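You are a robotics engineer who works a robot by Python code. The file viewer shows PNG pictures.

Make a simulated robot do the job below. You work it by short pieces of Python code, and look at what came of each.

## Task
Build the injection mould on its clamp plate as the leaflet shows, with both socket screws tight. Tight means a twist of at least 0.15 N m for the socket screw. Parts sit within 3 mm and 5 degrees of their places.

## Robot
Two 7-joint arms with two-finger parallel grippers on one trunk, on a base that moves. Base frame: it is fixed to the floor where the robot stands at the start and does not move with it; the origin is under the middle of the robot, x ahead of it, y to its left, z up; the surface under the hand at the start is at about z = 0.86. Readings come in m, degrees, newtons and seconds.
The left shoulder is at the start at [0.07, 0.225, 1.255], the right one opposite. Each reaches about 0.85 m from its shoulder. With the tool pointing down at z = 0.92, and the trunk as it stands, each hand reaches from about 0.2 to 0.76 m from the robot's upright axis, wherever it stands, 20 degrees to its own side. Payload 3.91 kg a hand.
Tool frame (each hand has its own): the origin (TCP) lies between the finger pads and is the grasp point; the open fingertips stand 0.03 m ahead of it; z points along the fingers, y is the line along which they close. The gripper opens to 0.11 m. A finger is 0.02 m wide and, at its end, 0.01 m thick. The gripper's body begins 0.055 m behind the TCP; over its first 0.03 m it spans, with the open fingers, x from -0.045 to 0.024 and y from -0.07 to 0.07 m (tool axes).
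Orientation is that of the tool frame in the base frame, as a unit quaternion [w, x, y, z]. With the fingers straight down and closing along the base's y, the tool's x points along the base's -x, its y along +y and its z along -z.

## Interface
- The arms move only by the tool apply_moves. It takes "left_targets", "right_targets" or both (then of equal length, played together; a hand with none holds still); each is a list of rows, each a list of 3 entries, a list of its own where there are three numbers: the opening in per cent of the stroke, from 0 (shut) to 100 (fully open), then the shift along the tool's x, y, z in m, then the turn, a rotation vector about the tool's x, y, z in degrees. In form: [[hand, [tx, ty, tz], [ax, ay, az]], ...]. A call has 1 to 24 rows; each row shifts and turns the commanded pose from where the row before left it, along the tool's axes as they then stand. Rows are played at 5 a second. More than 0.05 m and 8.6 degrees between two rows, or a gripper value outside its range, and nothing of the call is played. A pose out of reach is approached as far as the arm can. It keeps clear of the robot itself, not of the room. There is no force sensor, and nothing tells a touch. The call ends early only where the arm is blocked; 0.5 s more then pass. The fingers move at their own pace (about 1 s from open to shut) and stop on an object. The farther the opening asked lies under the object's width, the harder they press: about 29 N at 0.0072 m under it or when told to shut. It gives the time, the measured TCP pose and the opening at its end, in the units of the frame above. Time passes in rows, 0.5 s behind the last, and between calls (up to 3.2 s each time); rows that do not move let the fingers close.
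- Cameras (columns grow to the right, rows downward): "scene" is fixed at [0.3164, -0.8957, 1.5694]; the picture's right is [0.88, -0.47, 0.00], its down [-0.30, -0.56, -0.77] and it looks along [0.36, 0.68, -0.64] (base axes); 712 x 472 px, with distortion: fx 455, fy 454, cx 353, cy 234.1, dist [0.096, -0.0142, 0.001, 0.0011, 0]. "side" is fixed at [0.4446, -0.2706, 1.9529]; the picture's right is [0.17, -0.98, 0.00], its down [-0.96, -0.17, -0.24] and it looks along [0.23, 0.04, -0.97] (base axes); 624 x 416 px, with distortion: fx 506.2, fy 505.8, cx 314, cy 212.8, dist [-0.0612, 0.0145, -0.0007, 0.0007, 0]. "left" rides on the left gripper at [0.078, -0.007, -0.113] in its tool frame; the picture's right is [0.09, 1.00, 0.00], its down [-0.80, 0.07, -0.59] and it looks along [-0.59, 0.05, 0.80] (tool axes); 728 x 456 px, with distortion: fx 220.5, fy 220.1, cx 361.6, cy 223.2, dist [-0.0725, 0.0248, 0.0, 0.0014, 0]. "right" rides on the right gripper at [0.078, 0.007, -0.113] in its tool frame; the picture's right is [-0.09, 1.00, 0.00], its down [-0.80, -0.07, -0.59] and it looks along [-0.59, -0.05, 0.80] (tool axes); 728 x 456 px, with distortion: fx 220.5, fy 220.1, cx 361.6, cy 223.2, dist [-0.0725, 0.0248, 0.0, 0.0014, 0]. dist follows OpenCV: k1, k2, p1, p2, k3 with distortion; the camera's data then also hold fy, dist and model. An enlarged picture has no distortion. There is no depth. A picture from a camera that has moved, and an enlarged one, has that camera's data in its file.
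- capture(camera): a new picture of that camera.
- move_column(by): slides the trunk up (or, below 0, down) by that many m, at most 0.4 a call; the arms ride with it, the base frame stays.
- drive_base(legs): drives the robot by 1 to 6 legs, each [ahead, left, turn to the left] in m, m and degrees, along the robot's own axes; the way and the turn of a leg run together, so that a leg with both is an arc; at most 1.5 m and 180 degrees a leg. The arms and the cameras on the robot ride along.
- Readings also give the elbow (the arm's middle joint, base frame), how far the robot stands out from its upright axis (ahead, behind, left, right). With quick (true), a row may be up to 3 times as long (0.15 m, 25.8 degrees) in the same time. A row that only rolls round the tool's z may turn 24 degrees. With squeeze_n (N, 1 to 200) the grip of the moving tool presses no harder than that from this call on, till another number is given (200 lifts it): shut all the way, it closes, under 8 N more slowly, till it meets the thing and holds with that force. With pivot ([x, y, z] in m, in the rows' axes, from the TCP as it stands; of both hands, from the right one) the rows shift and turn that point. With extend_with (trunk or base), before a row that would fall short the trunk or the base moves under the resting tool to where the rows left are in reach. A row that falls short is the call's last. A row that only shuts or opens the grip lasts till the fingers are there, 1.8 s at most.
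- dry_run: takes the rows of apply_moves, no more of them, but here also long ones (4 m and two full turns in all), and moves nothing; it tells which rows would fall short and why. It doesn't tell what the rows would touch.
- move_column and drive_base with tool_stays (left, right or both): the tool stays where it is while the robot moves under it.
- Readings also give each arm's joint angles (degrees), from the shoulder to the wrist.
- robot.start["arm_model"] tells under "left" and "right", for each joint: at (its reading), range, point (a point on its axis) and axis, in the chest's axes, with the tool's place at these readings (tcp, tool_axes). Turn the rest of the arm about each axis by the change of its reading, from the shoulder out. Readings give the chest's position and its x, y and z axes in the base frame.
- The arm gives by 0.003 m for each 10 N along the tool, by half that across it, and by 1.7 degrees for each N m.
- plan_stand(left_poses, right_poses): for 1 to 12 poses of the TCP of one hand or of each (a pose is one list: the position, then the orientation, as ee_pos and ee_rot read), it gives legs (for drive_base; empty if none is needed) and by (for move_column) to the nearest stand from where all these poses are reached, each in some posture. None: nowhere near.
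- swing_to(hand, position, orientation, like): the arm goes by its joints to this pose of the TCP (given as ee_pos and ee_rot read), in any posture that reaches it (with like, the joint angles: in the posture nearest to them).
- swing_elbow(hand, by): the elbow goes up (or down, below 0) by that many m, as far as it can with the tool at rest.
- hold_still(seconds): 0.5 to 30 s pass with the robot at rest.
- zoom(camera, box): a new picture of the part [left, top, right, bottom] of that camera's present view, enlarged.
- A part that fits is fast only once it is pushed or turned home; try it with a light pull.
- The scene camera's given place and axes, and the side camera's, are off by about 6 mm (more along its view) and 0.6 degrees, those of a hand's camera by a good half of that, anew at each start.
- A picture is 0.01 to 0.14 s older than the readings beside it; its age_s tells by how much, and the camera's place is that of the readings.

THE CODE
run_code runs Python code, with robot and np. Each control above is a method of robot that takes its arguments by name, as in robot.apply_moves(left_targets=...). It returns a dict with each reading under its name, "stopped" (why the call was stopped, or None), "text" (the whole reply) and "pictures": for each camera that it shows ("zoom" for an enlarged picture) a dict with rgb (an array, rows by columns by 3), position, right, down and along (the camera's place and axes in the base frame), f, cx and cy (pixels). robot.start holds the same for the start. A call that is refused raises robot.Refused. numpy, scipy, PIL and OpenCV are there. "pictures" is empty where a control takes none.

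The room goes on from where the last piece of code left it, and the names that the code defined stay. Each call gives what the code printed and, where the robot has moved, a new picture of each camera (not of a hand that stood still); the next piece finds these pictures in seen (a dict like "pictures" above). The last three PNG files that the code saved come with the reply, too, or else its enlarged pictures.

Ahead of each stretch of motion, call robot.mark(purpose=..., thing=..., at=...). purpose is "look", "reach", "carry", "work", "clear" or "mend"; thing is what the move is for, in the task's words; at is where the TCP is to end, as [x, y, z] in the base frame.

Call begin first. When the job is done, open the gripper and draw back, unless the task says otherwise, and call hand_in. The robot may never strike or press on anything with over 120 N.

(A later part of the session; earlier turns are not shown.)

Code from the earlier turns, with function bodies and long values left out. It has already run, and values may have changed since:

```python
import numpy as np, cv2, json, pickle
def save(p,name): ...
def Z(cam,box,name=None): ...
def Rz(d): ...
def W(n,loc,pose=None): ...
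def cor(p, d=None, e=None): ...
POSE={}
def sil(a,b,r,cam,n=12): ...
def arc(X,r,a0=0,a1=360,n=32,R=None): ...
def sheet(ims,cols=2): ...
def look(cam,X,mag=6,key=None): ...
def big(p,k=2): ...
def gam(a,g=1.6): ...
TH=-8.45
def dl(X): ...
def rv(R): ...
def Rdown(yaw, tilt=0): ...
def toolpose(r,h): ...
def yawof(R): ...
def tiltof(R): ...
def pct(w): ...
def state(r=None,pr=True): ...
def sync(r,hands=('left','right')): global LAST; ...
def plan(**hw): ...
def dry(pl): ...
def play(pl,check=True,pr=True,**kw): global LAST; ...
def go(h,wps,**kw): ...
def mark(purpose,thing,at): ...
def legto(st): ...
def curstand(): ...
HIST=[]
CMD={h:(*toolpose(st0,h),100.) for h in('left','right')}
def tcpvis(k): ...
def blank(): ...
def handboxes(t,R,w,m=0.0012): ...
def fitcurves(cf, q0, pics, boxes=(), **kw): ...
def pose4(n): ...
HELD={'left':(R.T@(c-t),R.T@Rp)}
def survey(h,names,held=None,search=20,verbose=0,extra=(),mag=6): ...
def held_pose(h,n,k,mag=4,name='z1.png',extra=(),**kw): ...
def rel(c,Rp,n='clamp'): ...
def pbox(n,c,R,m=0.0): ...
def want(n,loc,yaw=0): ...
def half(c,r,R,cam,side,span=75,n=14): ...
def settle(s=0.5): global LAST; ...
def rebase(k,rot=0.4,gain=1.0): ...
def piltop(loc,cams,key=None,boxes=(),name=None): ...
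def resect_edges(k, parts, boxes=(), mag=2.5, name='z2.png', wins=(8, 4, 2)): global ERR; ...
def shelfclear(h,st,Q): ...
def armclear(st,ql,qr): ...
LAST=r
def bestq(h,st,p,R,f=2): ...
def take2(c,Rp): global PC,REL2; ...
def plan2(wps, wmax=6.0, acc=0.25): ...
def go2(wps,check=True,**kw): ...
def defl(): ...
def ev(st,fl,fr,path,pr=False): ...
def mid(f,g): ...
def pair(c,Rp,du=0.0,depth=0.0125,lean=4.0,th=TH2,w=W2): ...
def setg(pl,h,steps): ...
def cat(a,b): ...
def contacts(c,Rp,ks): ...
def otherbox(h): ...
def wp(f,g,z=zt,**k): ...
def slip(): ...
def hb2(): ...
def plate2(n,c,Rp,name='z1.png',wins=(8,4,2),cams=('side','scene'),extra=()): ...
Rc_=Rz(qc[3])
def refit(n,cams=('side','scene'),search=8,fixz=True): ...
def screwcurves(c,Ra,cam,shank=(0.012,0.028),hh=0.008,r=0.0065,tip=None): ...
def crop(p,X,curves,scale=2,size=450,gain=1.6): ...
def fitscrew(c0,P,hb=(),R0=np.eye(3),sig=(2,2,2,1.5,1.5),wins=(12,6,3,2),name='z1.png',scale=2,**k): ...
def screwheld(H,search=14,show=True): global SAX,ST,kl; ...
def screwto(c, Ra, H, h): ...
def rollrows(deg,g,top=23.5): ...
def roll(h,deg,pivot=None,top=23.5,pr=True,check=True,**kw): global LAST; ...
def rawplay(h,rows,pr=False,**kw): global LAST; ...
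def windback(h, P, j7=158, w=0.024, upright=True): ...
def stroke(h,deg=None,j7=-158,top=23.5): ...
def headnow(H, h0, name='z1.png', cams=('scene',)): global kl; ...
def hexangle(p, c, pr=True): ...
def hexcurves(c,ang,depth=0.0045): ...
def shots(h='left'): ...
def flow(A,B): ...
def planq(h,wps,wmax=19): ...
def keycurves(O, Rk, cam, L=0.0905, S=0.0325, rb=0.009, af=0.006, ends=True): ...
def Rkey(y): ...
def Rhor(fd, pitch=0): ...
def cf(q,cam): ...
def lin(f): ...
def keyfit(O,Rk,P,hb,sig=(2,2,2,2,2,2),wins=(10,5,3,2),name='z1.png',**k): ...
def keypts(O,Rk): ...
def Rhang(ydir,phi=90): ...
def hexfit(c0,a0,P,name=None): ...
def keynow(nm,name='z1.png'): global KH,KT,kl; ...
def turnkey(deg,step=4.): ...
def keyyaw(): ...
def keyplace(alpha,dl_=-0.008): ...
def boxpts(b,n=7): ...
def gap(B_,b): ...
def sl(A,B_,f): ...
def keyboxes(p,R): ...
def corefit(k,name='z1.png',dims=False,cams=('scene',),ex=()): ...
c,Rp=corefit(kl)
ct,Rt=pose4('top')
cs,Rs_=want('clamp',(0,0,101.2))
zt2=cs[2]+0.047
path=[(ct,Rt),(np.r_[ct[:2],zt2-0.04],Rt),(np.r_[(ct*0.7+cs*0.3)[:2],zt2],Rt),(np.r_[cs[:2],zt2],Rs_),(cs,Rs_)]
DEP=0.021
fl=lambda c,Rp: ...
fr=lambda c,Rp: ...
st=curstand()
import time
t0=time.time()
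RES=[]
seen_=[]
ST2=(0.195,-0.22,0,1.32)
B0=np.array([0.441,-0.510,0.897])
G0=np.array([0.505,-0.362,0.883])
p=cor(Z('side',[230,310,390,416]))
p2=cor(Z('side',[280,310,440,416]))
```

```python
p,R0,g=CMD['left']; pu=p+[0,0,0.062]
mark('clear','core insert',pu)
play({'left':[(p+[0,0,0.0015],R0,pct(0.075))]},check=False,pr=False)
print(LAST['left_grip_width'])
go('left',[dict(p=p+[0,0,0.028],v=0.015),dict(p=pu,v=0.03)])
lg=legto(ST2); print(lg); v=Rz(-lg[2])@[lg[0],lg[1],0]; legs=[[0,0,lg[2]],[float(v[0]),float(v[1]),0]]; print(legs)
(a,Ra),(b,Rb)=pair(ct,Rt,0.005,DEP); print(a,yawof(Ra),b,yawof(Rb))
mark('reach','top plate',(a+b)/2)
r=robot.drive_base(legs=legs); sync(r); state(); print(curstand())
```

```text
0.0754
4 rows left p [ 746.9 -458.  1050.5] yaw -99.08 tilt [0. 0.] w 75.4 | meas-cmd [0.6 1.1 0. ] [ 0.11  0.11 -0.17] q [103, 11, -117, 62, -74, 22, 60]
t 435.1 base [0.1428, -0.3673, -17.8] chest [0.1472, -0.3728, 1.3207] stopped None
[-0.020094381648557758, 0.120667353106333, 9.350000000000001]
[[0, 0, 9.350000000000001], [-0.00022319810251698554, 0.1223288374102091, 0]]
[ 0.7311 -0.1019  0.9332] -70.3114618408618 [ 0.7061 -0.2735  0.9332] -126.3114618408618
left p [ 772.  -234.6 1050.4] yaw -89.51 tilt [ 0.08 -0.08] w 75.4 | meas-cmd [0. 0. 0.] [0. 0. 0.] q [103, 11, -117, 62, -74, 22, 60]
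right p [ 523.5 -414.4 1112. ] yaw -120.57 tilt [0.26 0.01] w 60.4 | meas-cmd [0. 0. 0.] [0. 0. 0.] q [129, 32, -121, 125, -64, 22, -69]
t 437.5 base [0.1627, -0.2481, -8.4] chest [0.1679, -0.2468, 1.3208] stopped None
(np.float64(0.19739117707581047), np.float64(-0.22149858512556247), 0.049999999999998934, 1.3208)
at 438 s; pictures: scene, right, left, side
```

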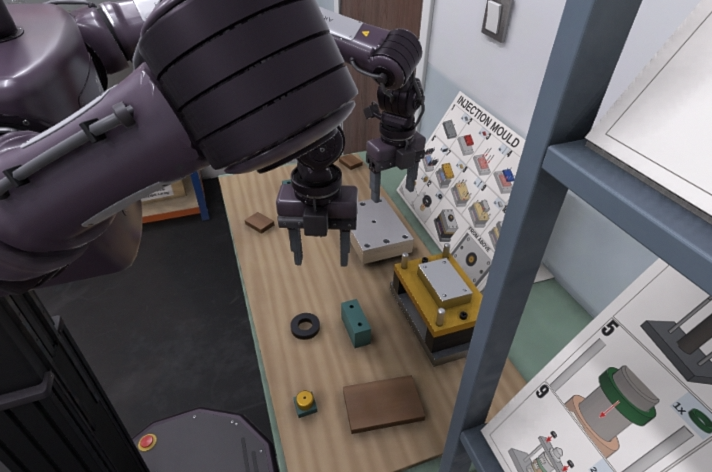

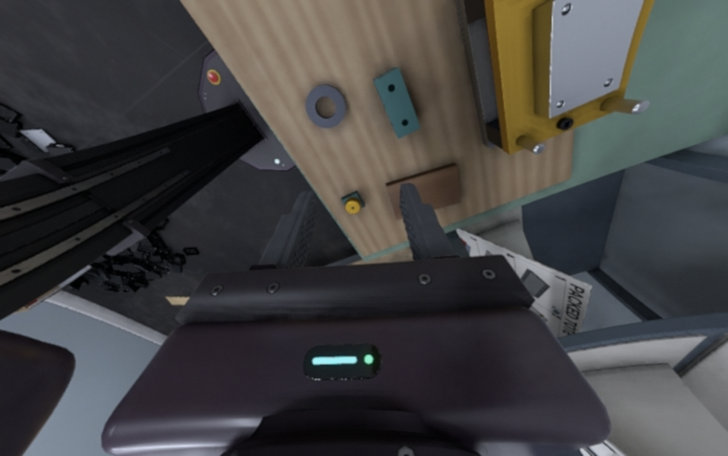

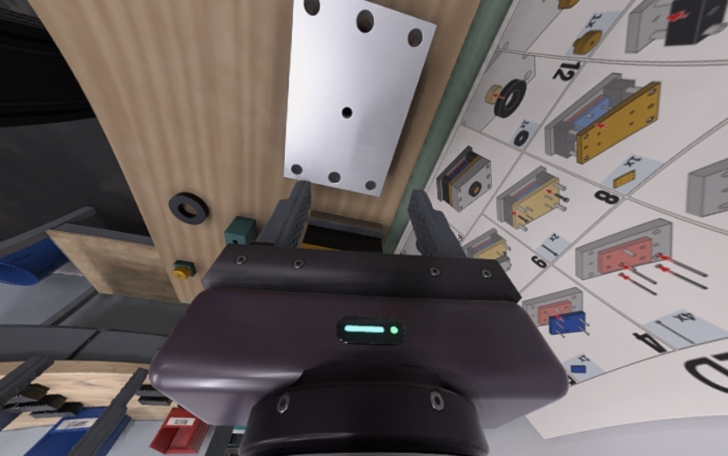

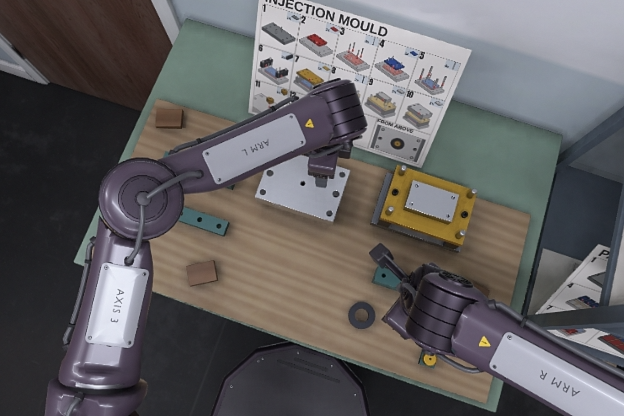

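```python
refit('top'); refit('yellow#1'); refit('core#1',fixz=False); rel(*pose4('core#1')); rel(*pose4('yellow#1'))
kl=survey('left',['top'],search=30,verbose=0); print('left vis-read',(tcpvis(kl)[0]-toolpose(LAST,'left')[0])*1e3)
kr=survey('right',['core#1'],search=30,verbose=0); print('right vis-read',(tcpvis(kr)[0]-toolpose(LAST,'right')[0])*1e3)
ims=[]
for X in (B0,G0):
    for cm,k in (('scene',None),('side',None),('right',kr)):
        p=look(cm,X-[0,0,0.008],6,k); ims.append(crop(p,X-[0,0,0.008],[],2 if X is G0 else 3,size=480,gain=1.6))
save(sheet(ims,3),'z1.png')
save(big(look('scene',cs-[0,0,0.03],4),2),'z2.png')
save(big(look('scene',ct-[0,0,0.02],5),2),'z3.png')
```

```text
top 11 moved [-0.02  0.01  0.   -0.02] rms 0.14
yellow#1 6 moved [ 0.   -0.02  0.    0.01] rms 0.09
core#1 8 moved [-0.12 -0.09  0.16 -0.12] rms 0.17
rel to clamp [ 0.58 -0.04 86.55] yaw -0.30 tilt [0. 0.]
rel to clamp [ 0.49 -0.25 61.21] yaw -0.57 tilt [0. 0.]
resect l152 6 [ 0.63  0.19 -0.15] [-0.12 -0.14  0.02] rms 0.31
left vis-read [-0.3883  0.2456  0.3738]
resect r153 3 [-0.07 -0.42 -0.24] [ 0.03  0.12 -0.16] rms 0.1
right vis-read [ 0.4967 -0.5015  0.7671]
at 438 s; pictures: z1.png, z2.png, z3.png
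```

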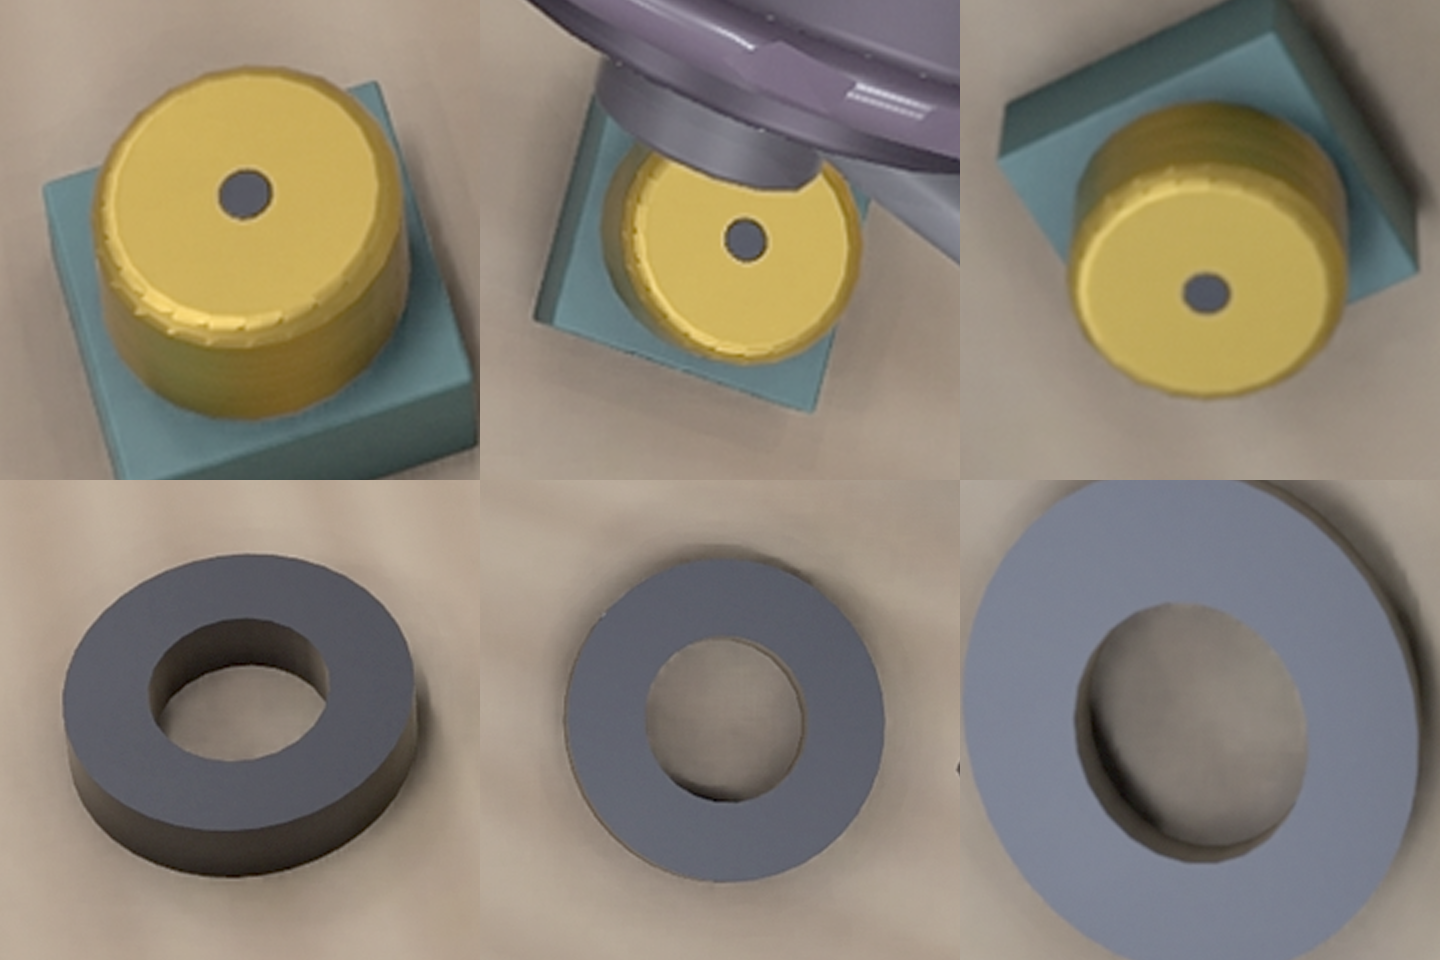

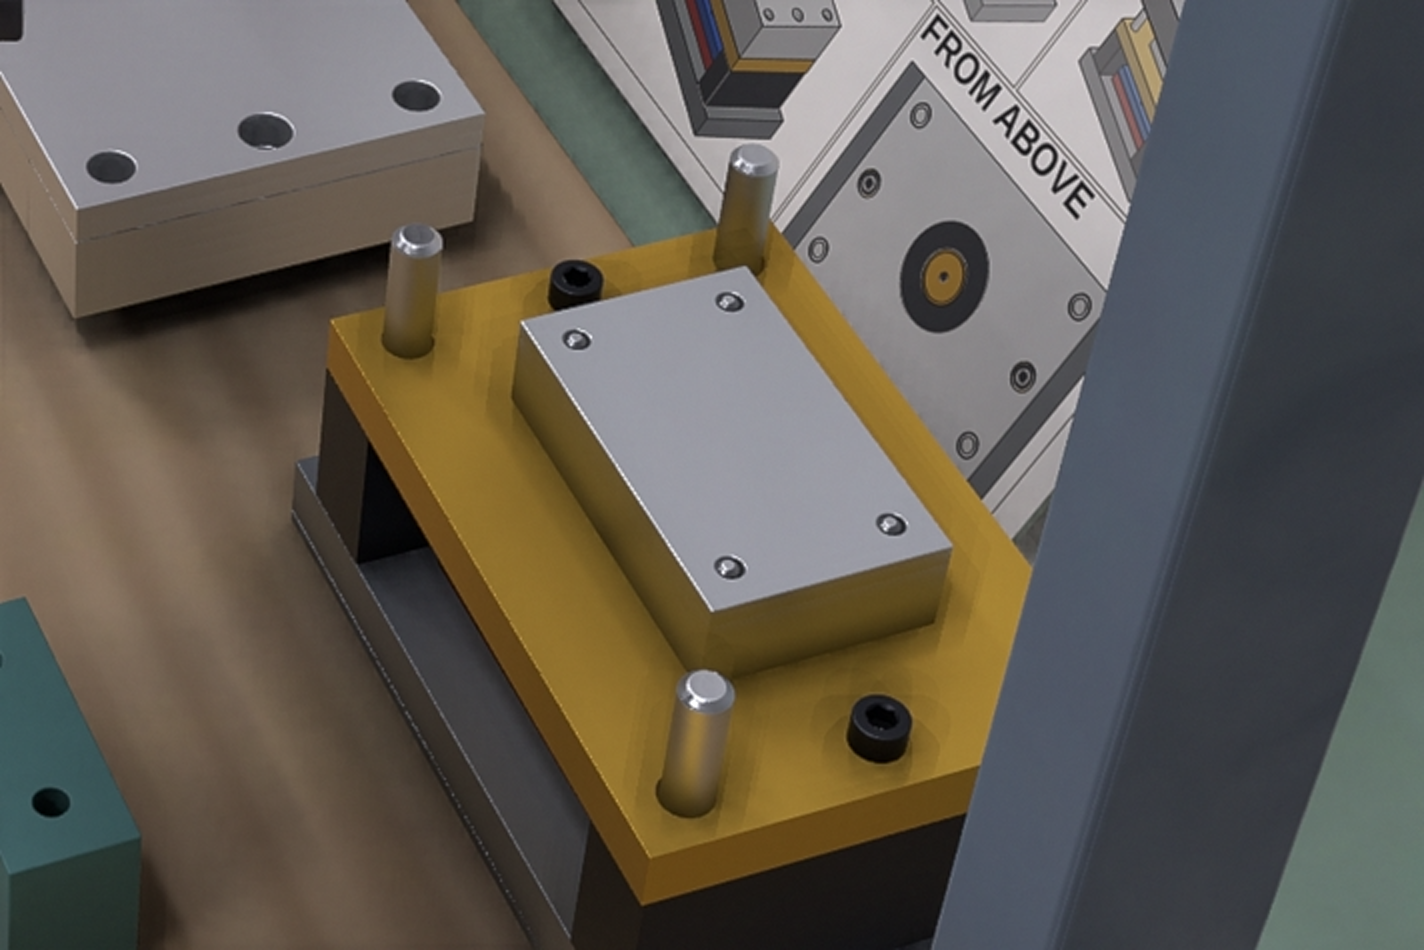

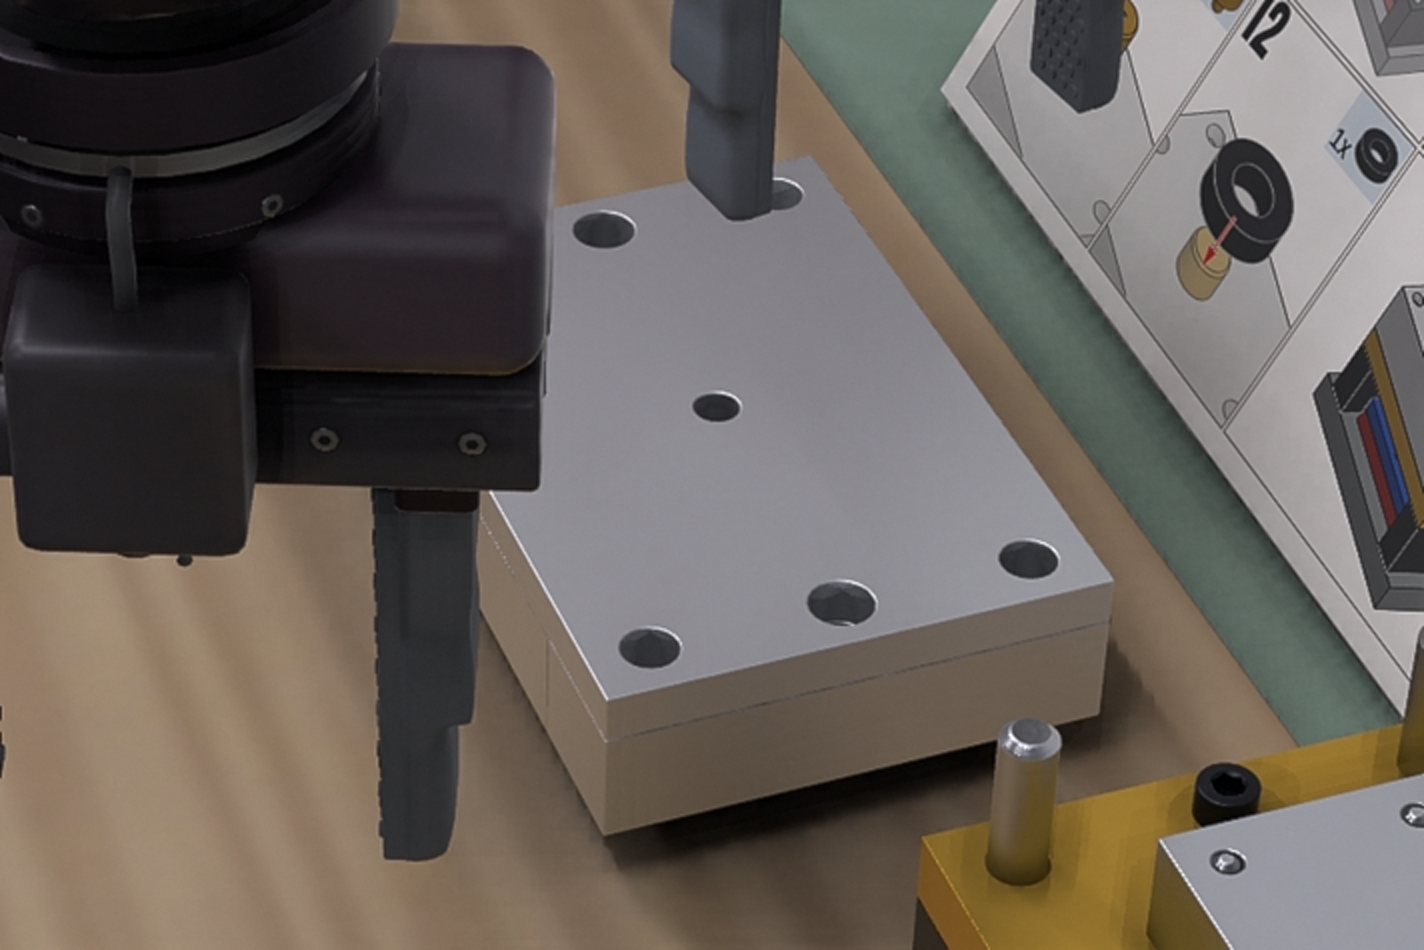

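```python
def bushcurves(c,Ra,cam,r=0.012,hh=0.014,ch=0.0015,stem=None,rs=0.005):
    # c: middle of the top face
    z=Ra[:,2]; C=[arc(c,0.002,R=Ra,n=16),half(c-z*ch,r,Ra,cam,'far',70,20),half(c-z*hh,r,Ra,cam,'near',75,24)]+sil(c-z*(ch+0.001),c-z*(hh-0.001),r,cam,6)
    if stem: C+=sil(c-z*stem[0],c-z*stem[1],rs,cam,8)
    return C
def ringcurves(c,Ra,cam,ro=0.025,ri=0.0127,hh=0.011):
    z=Ra[:,2]; return [arc(c,ro,R=Ra,n=48),arc(c,ri,R=Ra,n=36),half(c-z*hh,ro,Ra,cam,'near',65,24),half(c-z*hh,ri,Ra,cam,'far',45,14)]
P=[look('scene',B0-[0,0,0.008],6),look('side',B0-[0,0,0.008],6),look('right',B0-[0,0,0.008],6,kr)]
f=lambda q,cam:bushcurves(B0+q[:3]/1e3,np.eye(3),cam,0.012+q[3]/1e3,0.014+q[4]/1e3)
q=fitcurves(f,np.zeros(5),P,wins=(14,8,4,2),sig=(3,3,3,1,3),ming=2); B1=B0+q[:3]/1e3; print(B1); ims=[crop(p,B1-[0,0,0.008],f(q,p['position']),3,480) for p in P]; qb=q
P=[look('scene',G0-[0,0,0.005],6),look('side',G0-[0,0,0.005],6),look('right',G0-[0,0,0.005],6,kr)]
f=lambda q,cam:ringcurves(G0+q[:3]/1e3,np.eye(3),cam,0.025+q[3]/1e3,0.0127+q[4]/1e3,0.011+q[5]/1e3)
q=fitcurves(f,np.zeros(6),P,wins=(14,8,4,2),sig=(3,3,3,1,1,3),ming=2); G1=G0+q[:3]/1e3; print(G1); ims+=[crop(p,G1-[0,0,0.005],f(q,p['position']),2,480) for p in P]; qg=q
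save(sheet(ims,3),'z1.png')
for loc in ((-74,45),(-74,-45),(74,-45),(74,45)):
    try: piltop(loc,('side','scene') if loc!=(74,45) else ('side',))
    except Exception as e: print(loc,e)
```

```text
fit [ 0.24 -0.75  1.64  0.24  3.67] sd [0.02 0.02 0.06 0.03 0.12] inl [(50, 72), (29, 72), (46, 72)]
[ 0.4412 -0.5107  0.8986]
fit [-0.24 -0.21  0.57  2.95  1.66  0.76] sd [0.01 0.01 0.04 0.01 0.02 0.06] inl [(112, 122), (74, 122), (108, 122)]
[ 0.5048 -0.3622  0.8836]
pillar (-74, 45) top off [0.62 0.08 0.07]
pillar (-74, -45) top off [ 0.29  0.14 -0.03]
pillar (74, -45) top off [ 0.08 -1.   -0.08]
pillar (74, 45) top off [ 0.46 -1.05 -0.03]
at 438 s; pictures: z1.png
```

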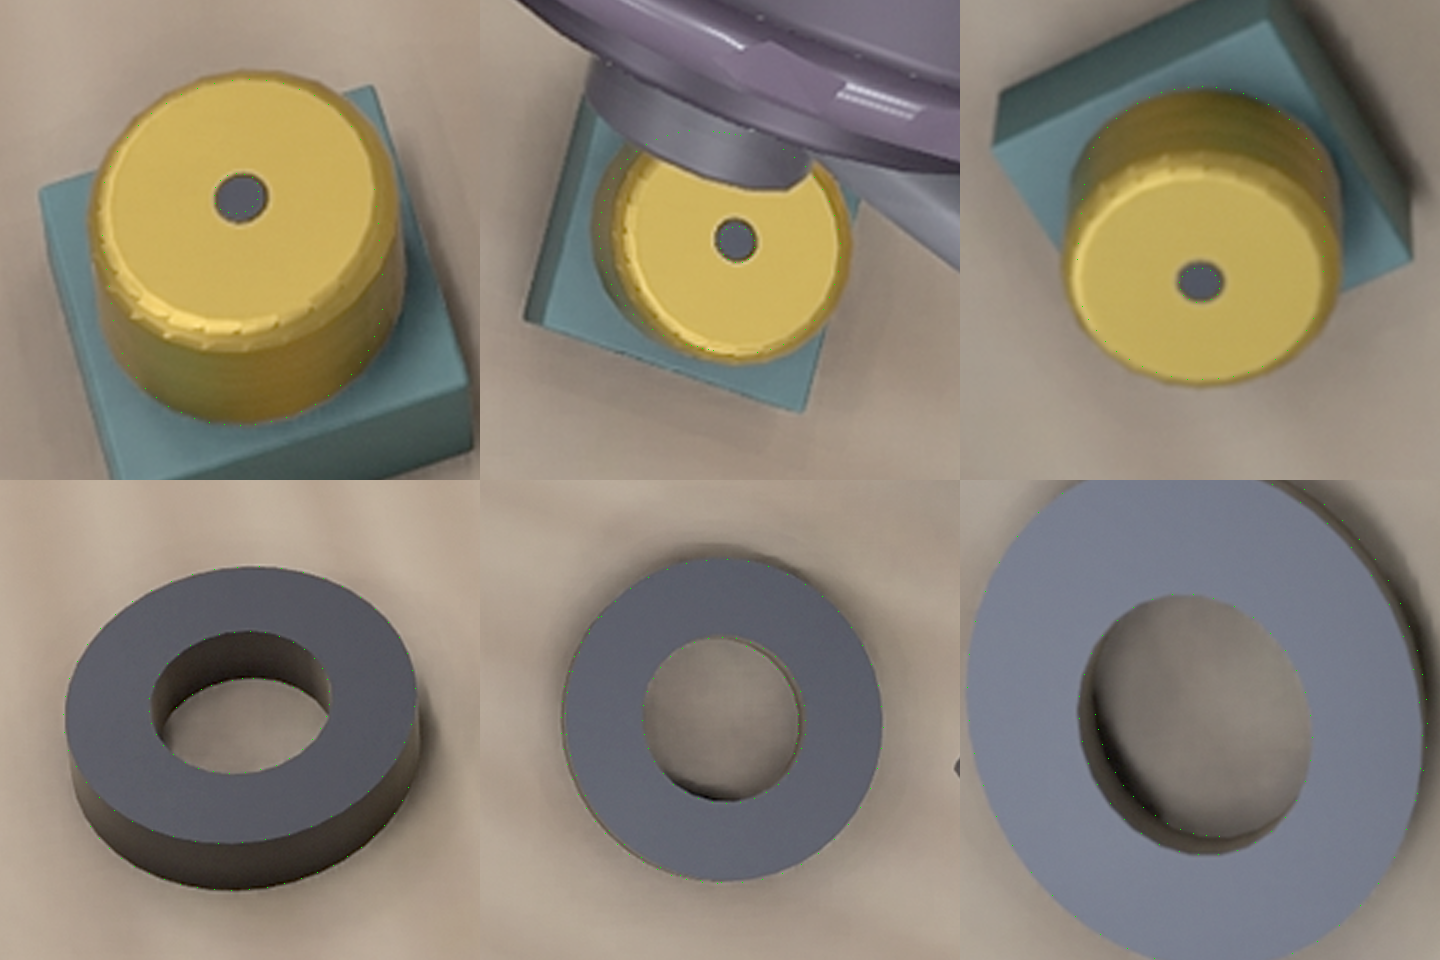

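```python
P=[look('scene',B0-[0,0,0.008],6),look('side',B0-[0,0,0.008],6),look('right',B0-[0,0,0.008],6,kr)]
f=lambda q,cam:bushcurves(B1+q[:3]/1e3,np.eye(3),cam,0.014+q[3]/1e3,0.015+q[4]/1e3,0.0015+q[5]/1e3)
q=fitcurves(f,np.zeros(6),P,wins=(5,3,2),sig=(1,1,1,.3,2,.5),ming=2); B2=B1+q[:3]/1e3; print(B2); save(sheet([crop(p,B2-[0,0,0.008],f(q,p['position']),3,480) for p in P],3),'z1.png'); qb=q
ct,Rt=pose4('top')
rebase(kl,rot=0.3,gain=0.8); rebase(kr,rot=0.3,gain=0.8)
(a,Ra),(b,Rb)=pair(ct,Rt,0.005,DEP); up=np.array([0,0,DEP+0.012])
pl=plan(left=[dict(p=a+up+[0,0,0.03],R=Ra,g=pct(0.078),b=0.025),dict(p=a+up,v=0.02)],right=[dict(p=b+up+[0,0,0.03],R=Rb,g=pct(0.078),b=0.025),dict(p=b+up,v=0.02)])
st=curstand(); obs=[pbox('top',ct,Rt),(W('clamp',[0,0,0.048]),Rc_,np.array([0.087,0.06,0.0482])),pbox('srack',*pose4('srack'))]
def bigboxes(p,R,w): return handboxes(p,R,w,m=0)+[(p+R@[0,0,-0.16],R,np.array([0.045,0.045,0.05])),(p+R@[0.07,0,-0.125],R,np.array([0.03,0.02,0.025]))]
for (p,R,g),(p2,R2,g2) in zip(pl['left'],pl['right']):
    BL=bigboxes(p,R,0.078); BR=bigboxes(p2,R2,0.078); ql,ml=bestq('left',st,p,R); qr,mr=bestq('right',st,p2,R2)
    print(np.round(p*1e3),np.round(p2*1e3),[round(gap(BL,o)) for o in obs],[round(gap(BR,o)) for o in obs],round(min(gap(BL,o) for o in BR)),round(ml),round(mr),round(1e3*armclear(st,ql,qr)))
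print(dry(pl))
```

```text
fit [ 0.33 -0.02 -0.83 -0.22 -0.92  0.36] sd [0.02 0.02 0.09 0.02 0.12 0.12] inl [(56, 72), (49, 72), (48, 72)]
[ 0.4416 -0.5108  0.8978]
vis-cmd [-0.39  0.25  0.37] [-0.07 -0.12 -0.12]
vis-cmd [ 0.5  -0.5   0.77] [-0.01  0.15 -0.04]
[ 769. -227. 1048.] [ 534. -407. 1106.] [93, 129, 206] [238, 139, 160] 132 19 21 153
[ 765. -211. 1041.] [ 556. -390. 1092.] [86, 141, 210] [209, 115, 146] 111 20 24 138
[ 758. -188. 1032.] [ 587. -366. 1072.] [76, 159, 218] [169, 82, 126] 85 20 24 119
[ 751. -165. 1022.] [ 619. -341. 1052.] [67, 178, 228] [130, 48, 112] 62 21 25 103
[ 743. -142. 1013.] [ 651. -316. 1032.] [57, 194, 241] [96, 22, 114] 42 22 25 89
[ 737. -120. 1004.] [ 681. -293. 1012.] [48, 210, 254] [64, 37, 126] 38 22 24 78
[ 733. -109.  994.] [ 700. -278.  996.] [40, 218, 260] [43, 49, 138] 40 22 20 72
[ 731. -102.  978.] [ 706. -274.  978.] [25, 220, 262] [25, 52, 139] 45 23 19 73
[ 731. -102.  966.] [ 706. -273.  966.] [13, 218, 262] [13, 43, 136] 45 24 18 74
every row is in reach
at 438 s; pictures: scene, side, z1.png
```

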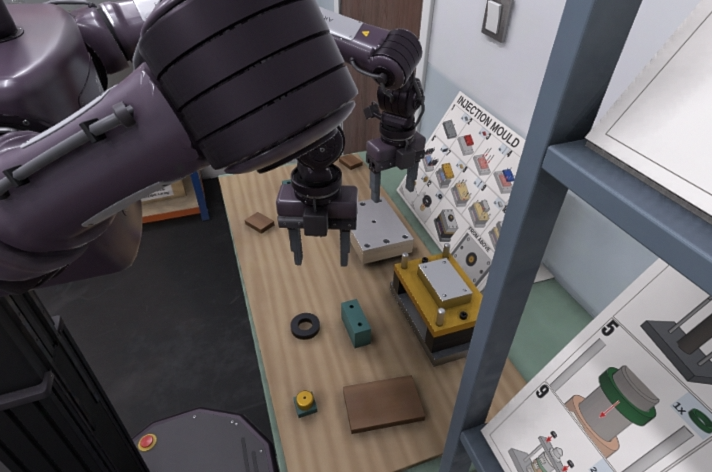

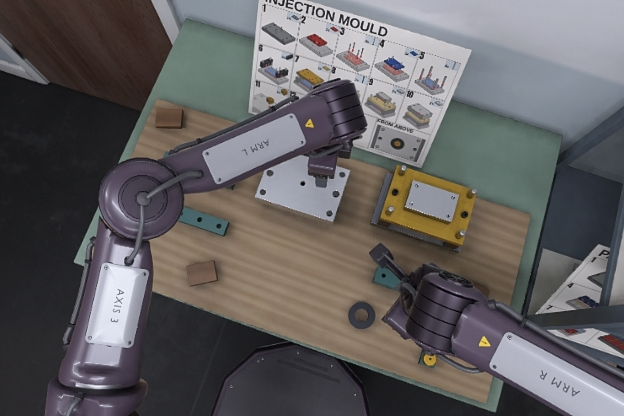

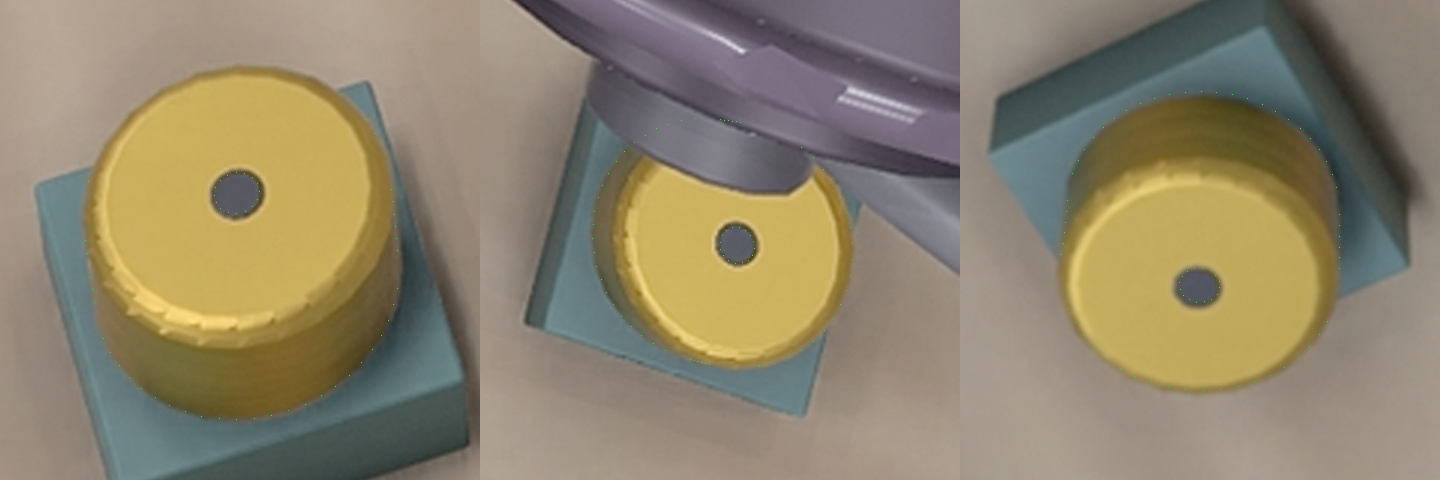

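```python
mark('reach','top plate',(a+b)/2)
play(pl); settle()
kl=survey('left',['top'],search=24,extra=otherbox('left')); kr=survey('right',['top'],search=24,extra=otherbox('right'))
for k in (kl,kr): h='left' if k[0]=='l' else 'right'; t,R=tcpvis(k); print(h,np.round(Rt.T@(t-CMD[h][0])*1e3,2),np.round(np.degrees(rv(R@CMD[h][1].T)),2),'vis-read',np.round((t-toolpose(LAST,h)[0])*1e3,2))
contacts(ct,Rt,dict(left=kl,right=kr)); blank()
```

```text
9 rows left p [ 733.4 -104.8  965.1] yaw -70.37 tilt [ 1.21 -3.65] w 78.2 | meas-cmd [ 2.3 -2.9 -1.1] [ 0.11  0.14 -0.05] q [96, 39, -116, 84, -64, 8, 74]
right p [ 703.1 -275.8  965.2] yaw -126.26 tilt [2.13 3.13] w 77.6 | meas-cmd [-2.9 -2.3 -1. ] [-0.09  0.23  0.08] q [100, -7, -127, 66, -54, 22, -74]
t 440.8 base [0.1626, -0.2482, -8.4] chest [0.1683, -0.2472, 1.3213] stopped None
resect l154 2 [-0.09  0.05  0.63] [-0.06 -0.05  0.  ] rms 0.12
resect r155 2 [-0.18 -1.02 -0.23] [-0.15 -0.   -0.16] rms 0.14
left [ 1.66  0.86 -1.18] [-0.11 -0.02 -0.08] vis-read [-1.64  0.83  0.03]
right [ 2.29 -2.12 -0.98] [-0.29  0.1  -0.12] vis-read [ 0.11  0.38 -0.17]
left w 78.2 [array([-56. , -63.7,  10.9]), array([-92.6,   5.4,  10.8])]
right w 77.6 [array([ 60.2, -66.3,  10.9]), array([96.8,  2.1, 11. ])]
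at 441 s; pictures: scene, right, left, side, z1.png
```

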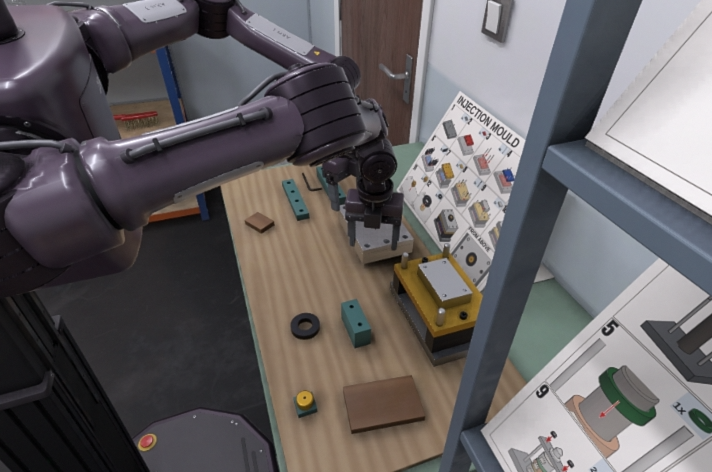

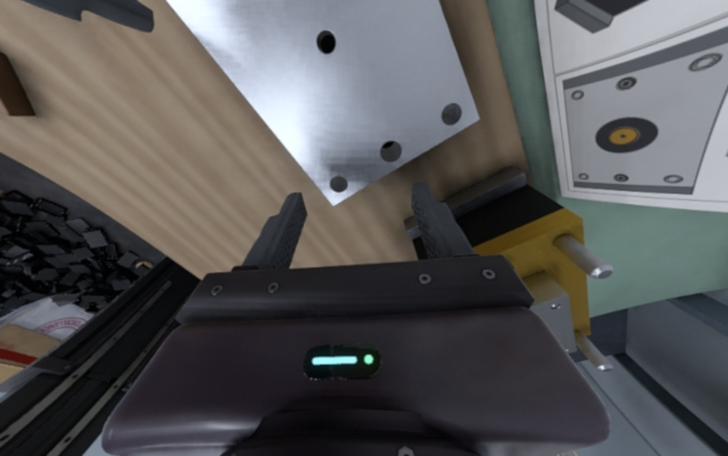

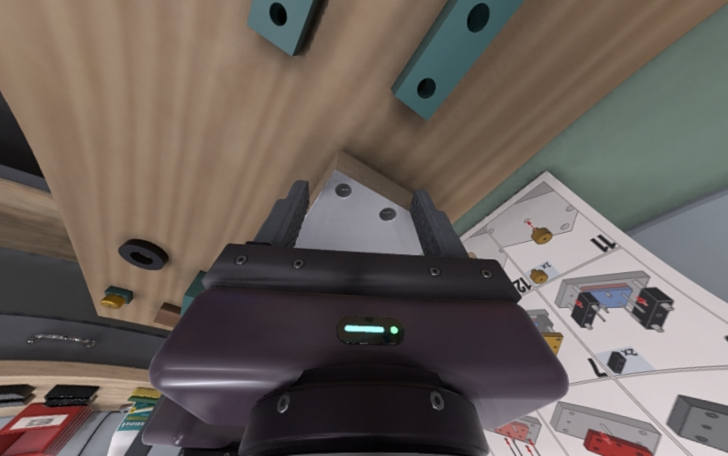

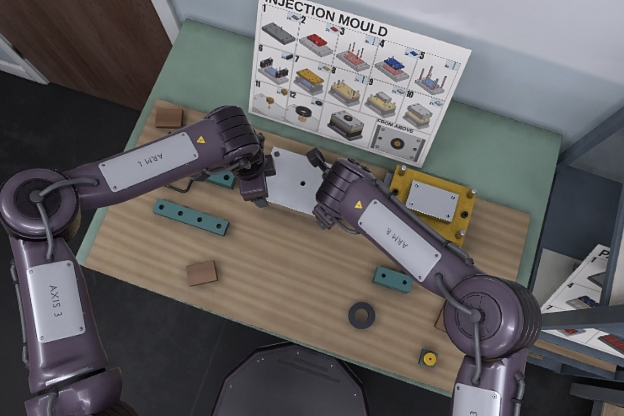

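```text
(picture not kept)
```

```python
resect_edges(kl,['top'],boxes=otherbox('left'),name=None); resect_edges(kr,['top'],boxes=otherbox('right'),name=None)
contacts(ct,Rt,dict(left=kl,right=kr))
rebase(kl,rot=0.3,gain=0.7); rebase(kr,rot=0.3,gain=0.7)
(a,Ra),(b,Rb)=pair(ct,Rt,0.0035,DEP); (a5,_),(b5,_)=pair(ct,Rt,0.005,DEP); u2=np.array([0,0,DEP+0.002])
pl=plan(left=[dict(p=a5+u2,R=Ra,v=0.008,b=0.004),dict(p=a,v=0.012)],right=[dict(p=b5+u2,R=Rb,v=0.008,b=0.004),dict(p=b,v=0.012)])
play(pl)
kl=survey('left',['top'],search=14,extra=otherbox('left')); kr=survey('right',['top'],search=14,extra=otherbox('right'))
resect_edges(kl,['top'],boxes=otherbox('left'),name='z1.png'); resect_edges(kr,['top'],boxes=otherbox('right'),name='z2.png')
for k in (kl,kr): h='left' if k[0]=='l' else 'right'; t,R=tcpvis(k); print(h,np.round(Rt.T@(t-CMD[h][0])*1e3,2),np.round(np.degrees(rv(R@CMD[h][1].T)),2),'vis-read',np.round((t-toolpose(LAST,h)[0])*1e3,2))
contacts(ct,Rt,dict(left=kl,right=kr))
```

```text
fit [-0.23 -0.58  0.57  0.22 -0.09  0.07] sd [0.27 0.24 0.17 0.07 0.08 0.06] inl [(96, 96)]
fit [ 0.71 -0.49  0.59  0.16  0.28  0.15] sd [0.15 0.16 0.03 0.05 0.05 0.02] inl [(70, 264), (56, 264), (115, 264), (105, 264)]
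left w 78.2 [array([-56. , -63.5,  11. ]), array([-92.7,   5.5,  11.2])]
right w 77.6 [array([ 60.5, -66.2,  11.8]), array([96.9,  2.3, 11.5])]
vis-cmd [ 0.66 -1.89 -0.85] [ 0.11 -0.11 -0.  ]
vis-cmd [-2.16 -2.24 -0.3 ] [-0.13  0.38  0.03]
4 rows left p [ 730.5 -103.9  932.8] yaw -70.37 tilt [ 1.21 -3.65] w 78.2 | meas-cmd [-0.4 -0.5 -0.4] [ 0.11  0.14 -0.05] q [92, 38, -117, 82, -60, 6, 73]
right p [ 705.4 -272.   933.9] yaw -126.25 tilt [2.29 3.08] w 77.6 | meas-cmd [-0.9 -0.   0.7] [-0.14  0.08  0.07] q [93, -8, -126, 60, -55, 19, -78]
t 442.5 base [0.1626, -0.2482, -8.4] chest [0.1683, -0.247, 1.323] stopped None
resect l156 2 [ 0.15  0.02 -0.  ] [ 0.   -0.02  0.01] rms 0.01
fit [ 0.01 -0.54  0.44  0.25 -0.07  0.03] sd [0.25 0.21 0.15 0.07 0.08 0.06] inl [(91, 92)]
fit [-0.44 -0.53 -0.29  0.11  0.09 -0.02] sd [0.09 0.1  0.03 0.04 0.04 0.01] inl [(38, 264), (33, 264), (86, 264), (99, 264)]
left [0.52 0.27 1.17] [ 0.12 -0.12  0.01] vis-read [ 0.62 -0.04  1.58]
right [ 0.58 -0.41  1.12] [-0.    0.11  0.05] vis-read [ 0.36 -0.49  0.43]
left w 78.2 [array([-55.7, -64.2, -20. ]), array([-92.5,   4.9, -19.7])]
right w 77.6 [array([ 56.9, -64.7, -19.8]), array([ 93.3,   3.8, -20. ])]
at 442 s; pictures: scene, right, left, side, z1.png, z2.png
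```

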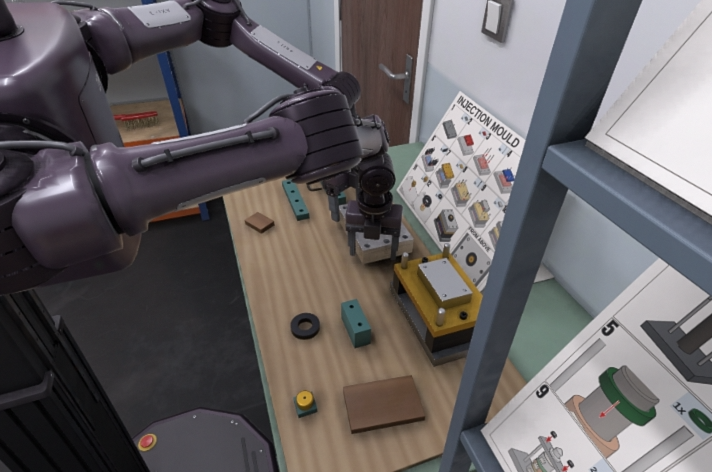

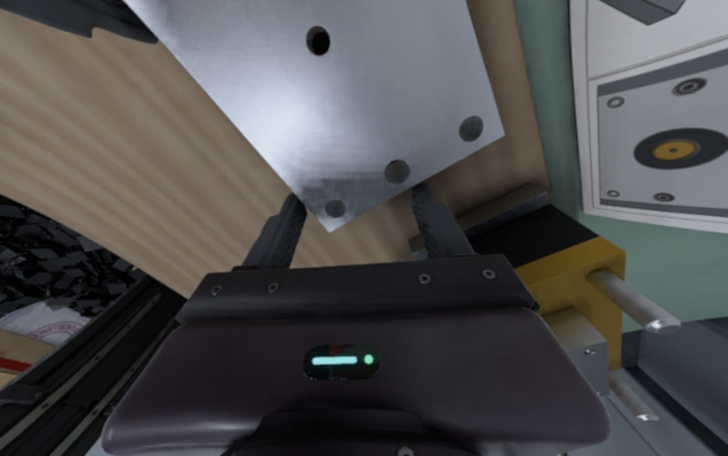

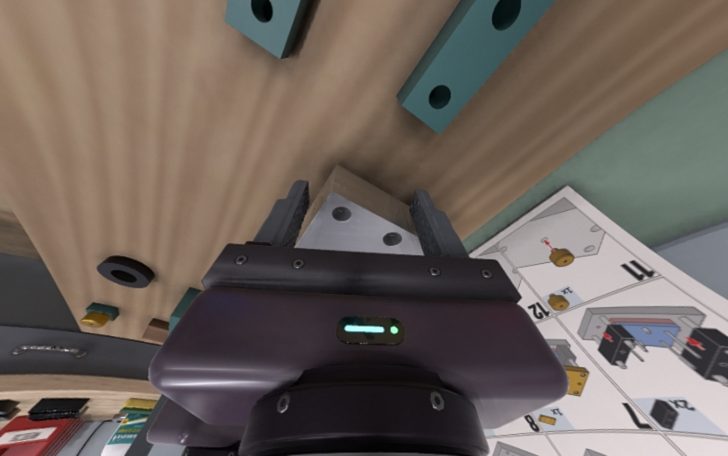

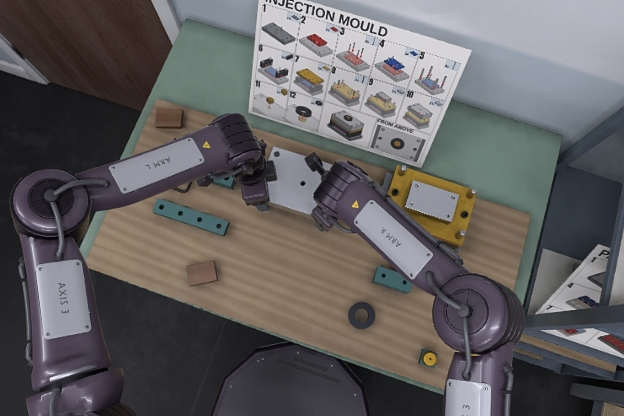

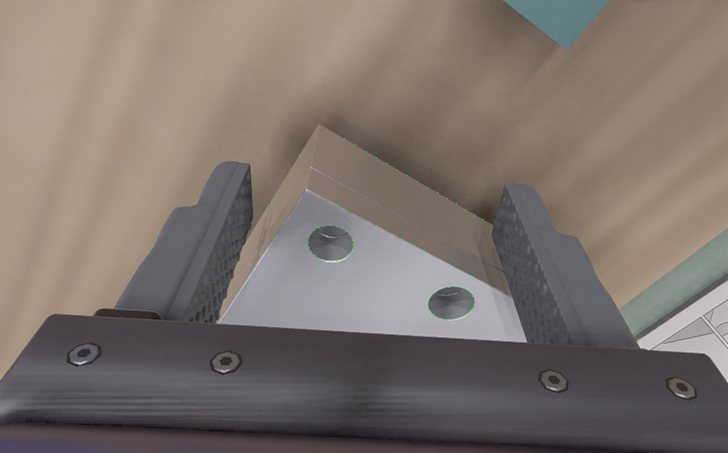

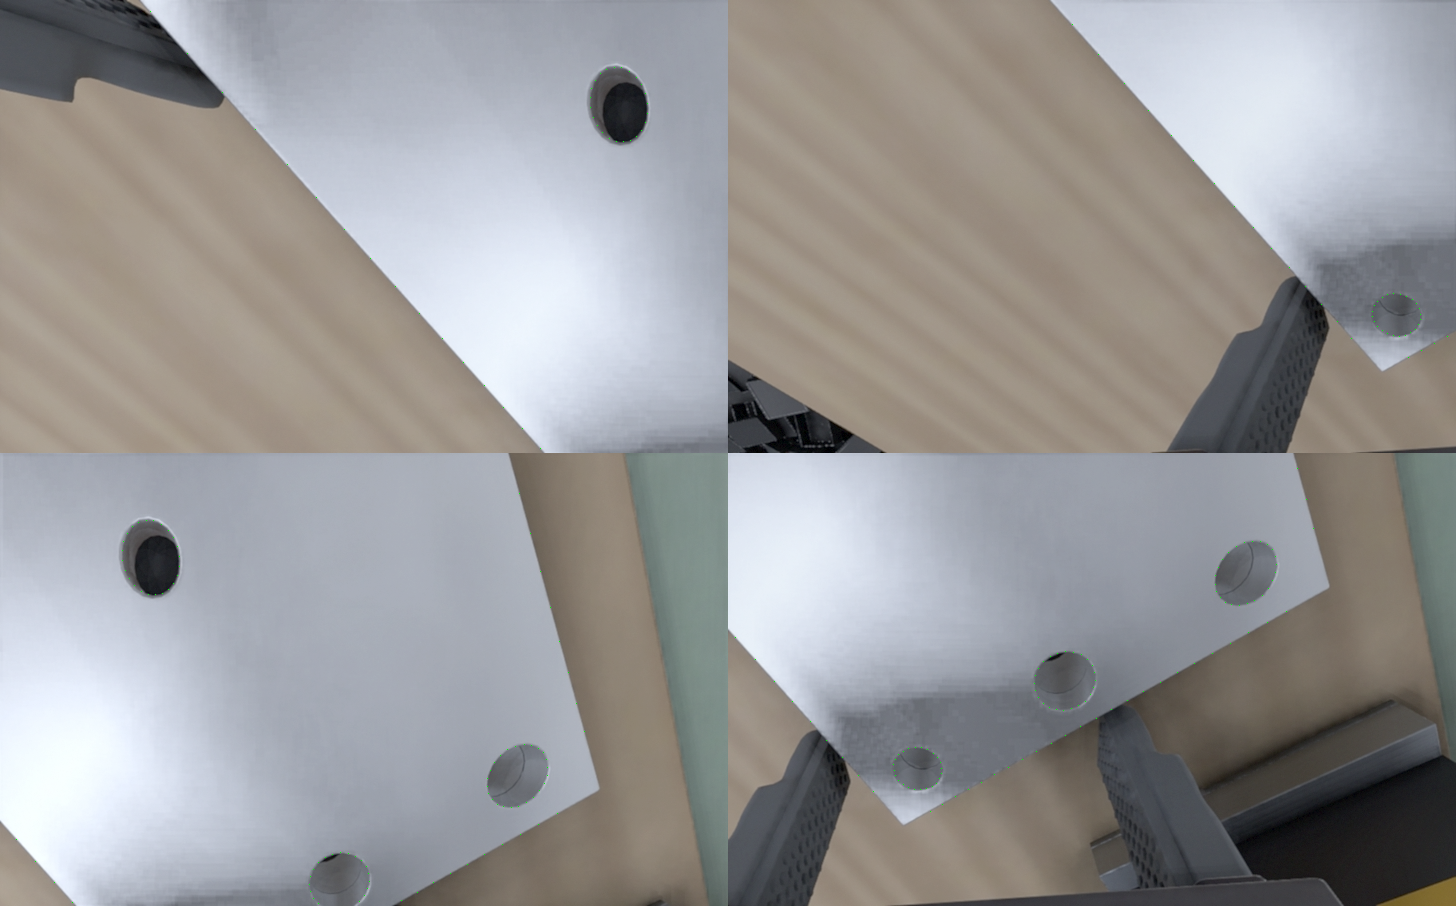

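```python
rebase(kl,rot=0.3,gain=0.7); rebase(kr,rot=0.3,gain=0.7)
a1,b1=pair(ct,Rt,0.0035,DEP); a2,b2=pair(ct,Rt,-0.0125,DEP)
pl={h:[(s[0],s[1],0),(s[0],s[1],0)]+[(s[0]+(e[0]-s[0])*f,s[1],0) for f in (0.1,0.25,0.45,0.65,0.85,1.0)] for h,s,e in(('left',a1,a2),('right',b1,b2))}
for h in pl:
    pl[h]=pl[h][1:]; setg(pl,h,{0:pct(0.0695),5:pct(0.0635)})
mark('reach','top plate',(a2[0]+b2[0])/2)
play(pl); settle(); take2(ct,Rt); defl()
refit('top',cams=('scene','side')); c0_,R0_=pose4('top')
kl=survey('left',['top'],search=20,extra=otherbox('left')); kr=survey('right',['top'],search=20,extra=otherbox('right'))
contacts(c0_,R0_,dict(left=kl,right=kr))
for h,k in (('left',kl),('right',kr)):
    t,R=tcpvis(k); HELD[h]=(R.T@(c0_-t),R.T@R0_); print(h,'lean',np.round(tiltof(R0_.T@R),2),'yaw',yawof(R0_.T@R))
c,Rp=held_pose('right','top',kr,name='z1.png',extra=otherbox('right')); c2,Rp2=held_pose('left','top',kl,name='z2.png',sig=(2,2,2,1,1,1)); H0={h:HELD[h] for h in HELD}
```

```text
vis-cmd [ 0.19 -0.55  1.17] [ 0.12 -0.12  0.01]
vis-cmd [-0.49 -0.51  1.12] [-0.    0.11  0.05]
7 rows left p [ 728.8 -108.4  933.2] yaw -69.08 tilt [ 1.4 -1.8] w 67.8 | meas-cmd [ 0.2 10.8 -0. ] [1.94 0.   1.29] q [92, 36, -117, 82, -62, 5, 76]
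right p [ 708.6 -266.3  934. ] yaw -127.42 tilt [1.8  1.53] w 69.1 | meas-cmd [  0.  -10.2   0.8] [-1.65  0.62 -1.12] q [91, -11, -124, 55, -59, 19, -80]
t 444.6 base [0.1626, -0.2482, -8.5] chest [0.1668, -0.246, 1.3197] stopped None
left give (plate axes) [-10.72  -1.48  -0.01] [-0.29  1.91  1.29]
right give (plate axes) [10.04  1.5   0.79] [-0.37 -1.73 -1.12]
top 6 moved [ 0.11 -0.28  0.    0.77] rms 0.29
resect l158 2 [ 0.54 -1.05  0.14] [-0.13 -0.02 -0.  ] rms 0.1
resect r159 2 [-0.52 -0.72 -1.01] [-0.05  0.08 -0.21] rms 0.07
left w 67.8 [array([-54.9, -60.1, -21.8]), array([-87.4,  -0.6, -20.9])]
right w 69.0 [array([ 51.6, -59.3, -22.1]), array([ 86.1,   0.4, -21.4])]
left lean [1.76 1.85] yaw 28.557087072590658
right lean [-1.52  1.56] yaw -29.98206306852635
fit [-0.    0.09 -0.34 -0.26  0.   -0.03] sd [0.02 0.01 0.03 0.03 0.03 0.01] inl [(6, 261), (9, 261), (3, 261), (21, 261), (18, 261), (40, 261), (8, 261), (43, 261), (52, 261)]
held [ 753.96 -193.03  924.64] yaw -97.58 tilt [0.   0.26] in tool [85.15 -8.78 11.23]
fit [-0.05 -0.03  0.51 -0.44  0.02 -0.02] sd [0.07 0.05 0.12 0.05 0.06 0.05] inl [(79, 84)]
held [ 753.92 -193.15  925.5 ] yaw -97.57 tilt [0.02 0.44] in tool [-87.85  -7.18  11.32]
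at 445 s; pictures: scene, right, left, side, z2.png
```

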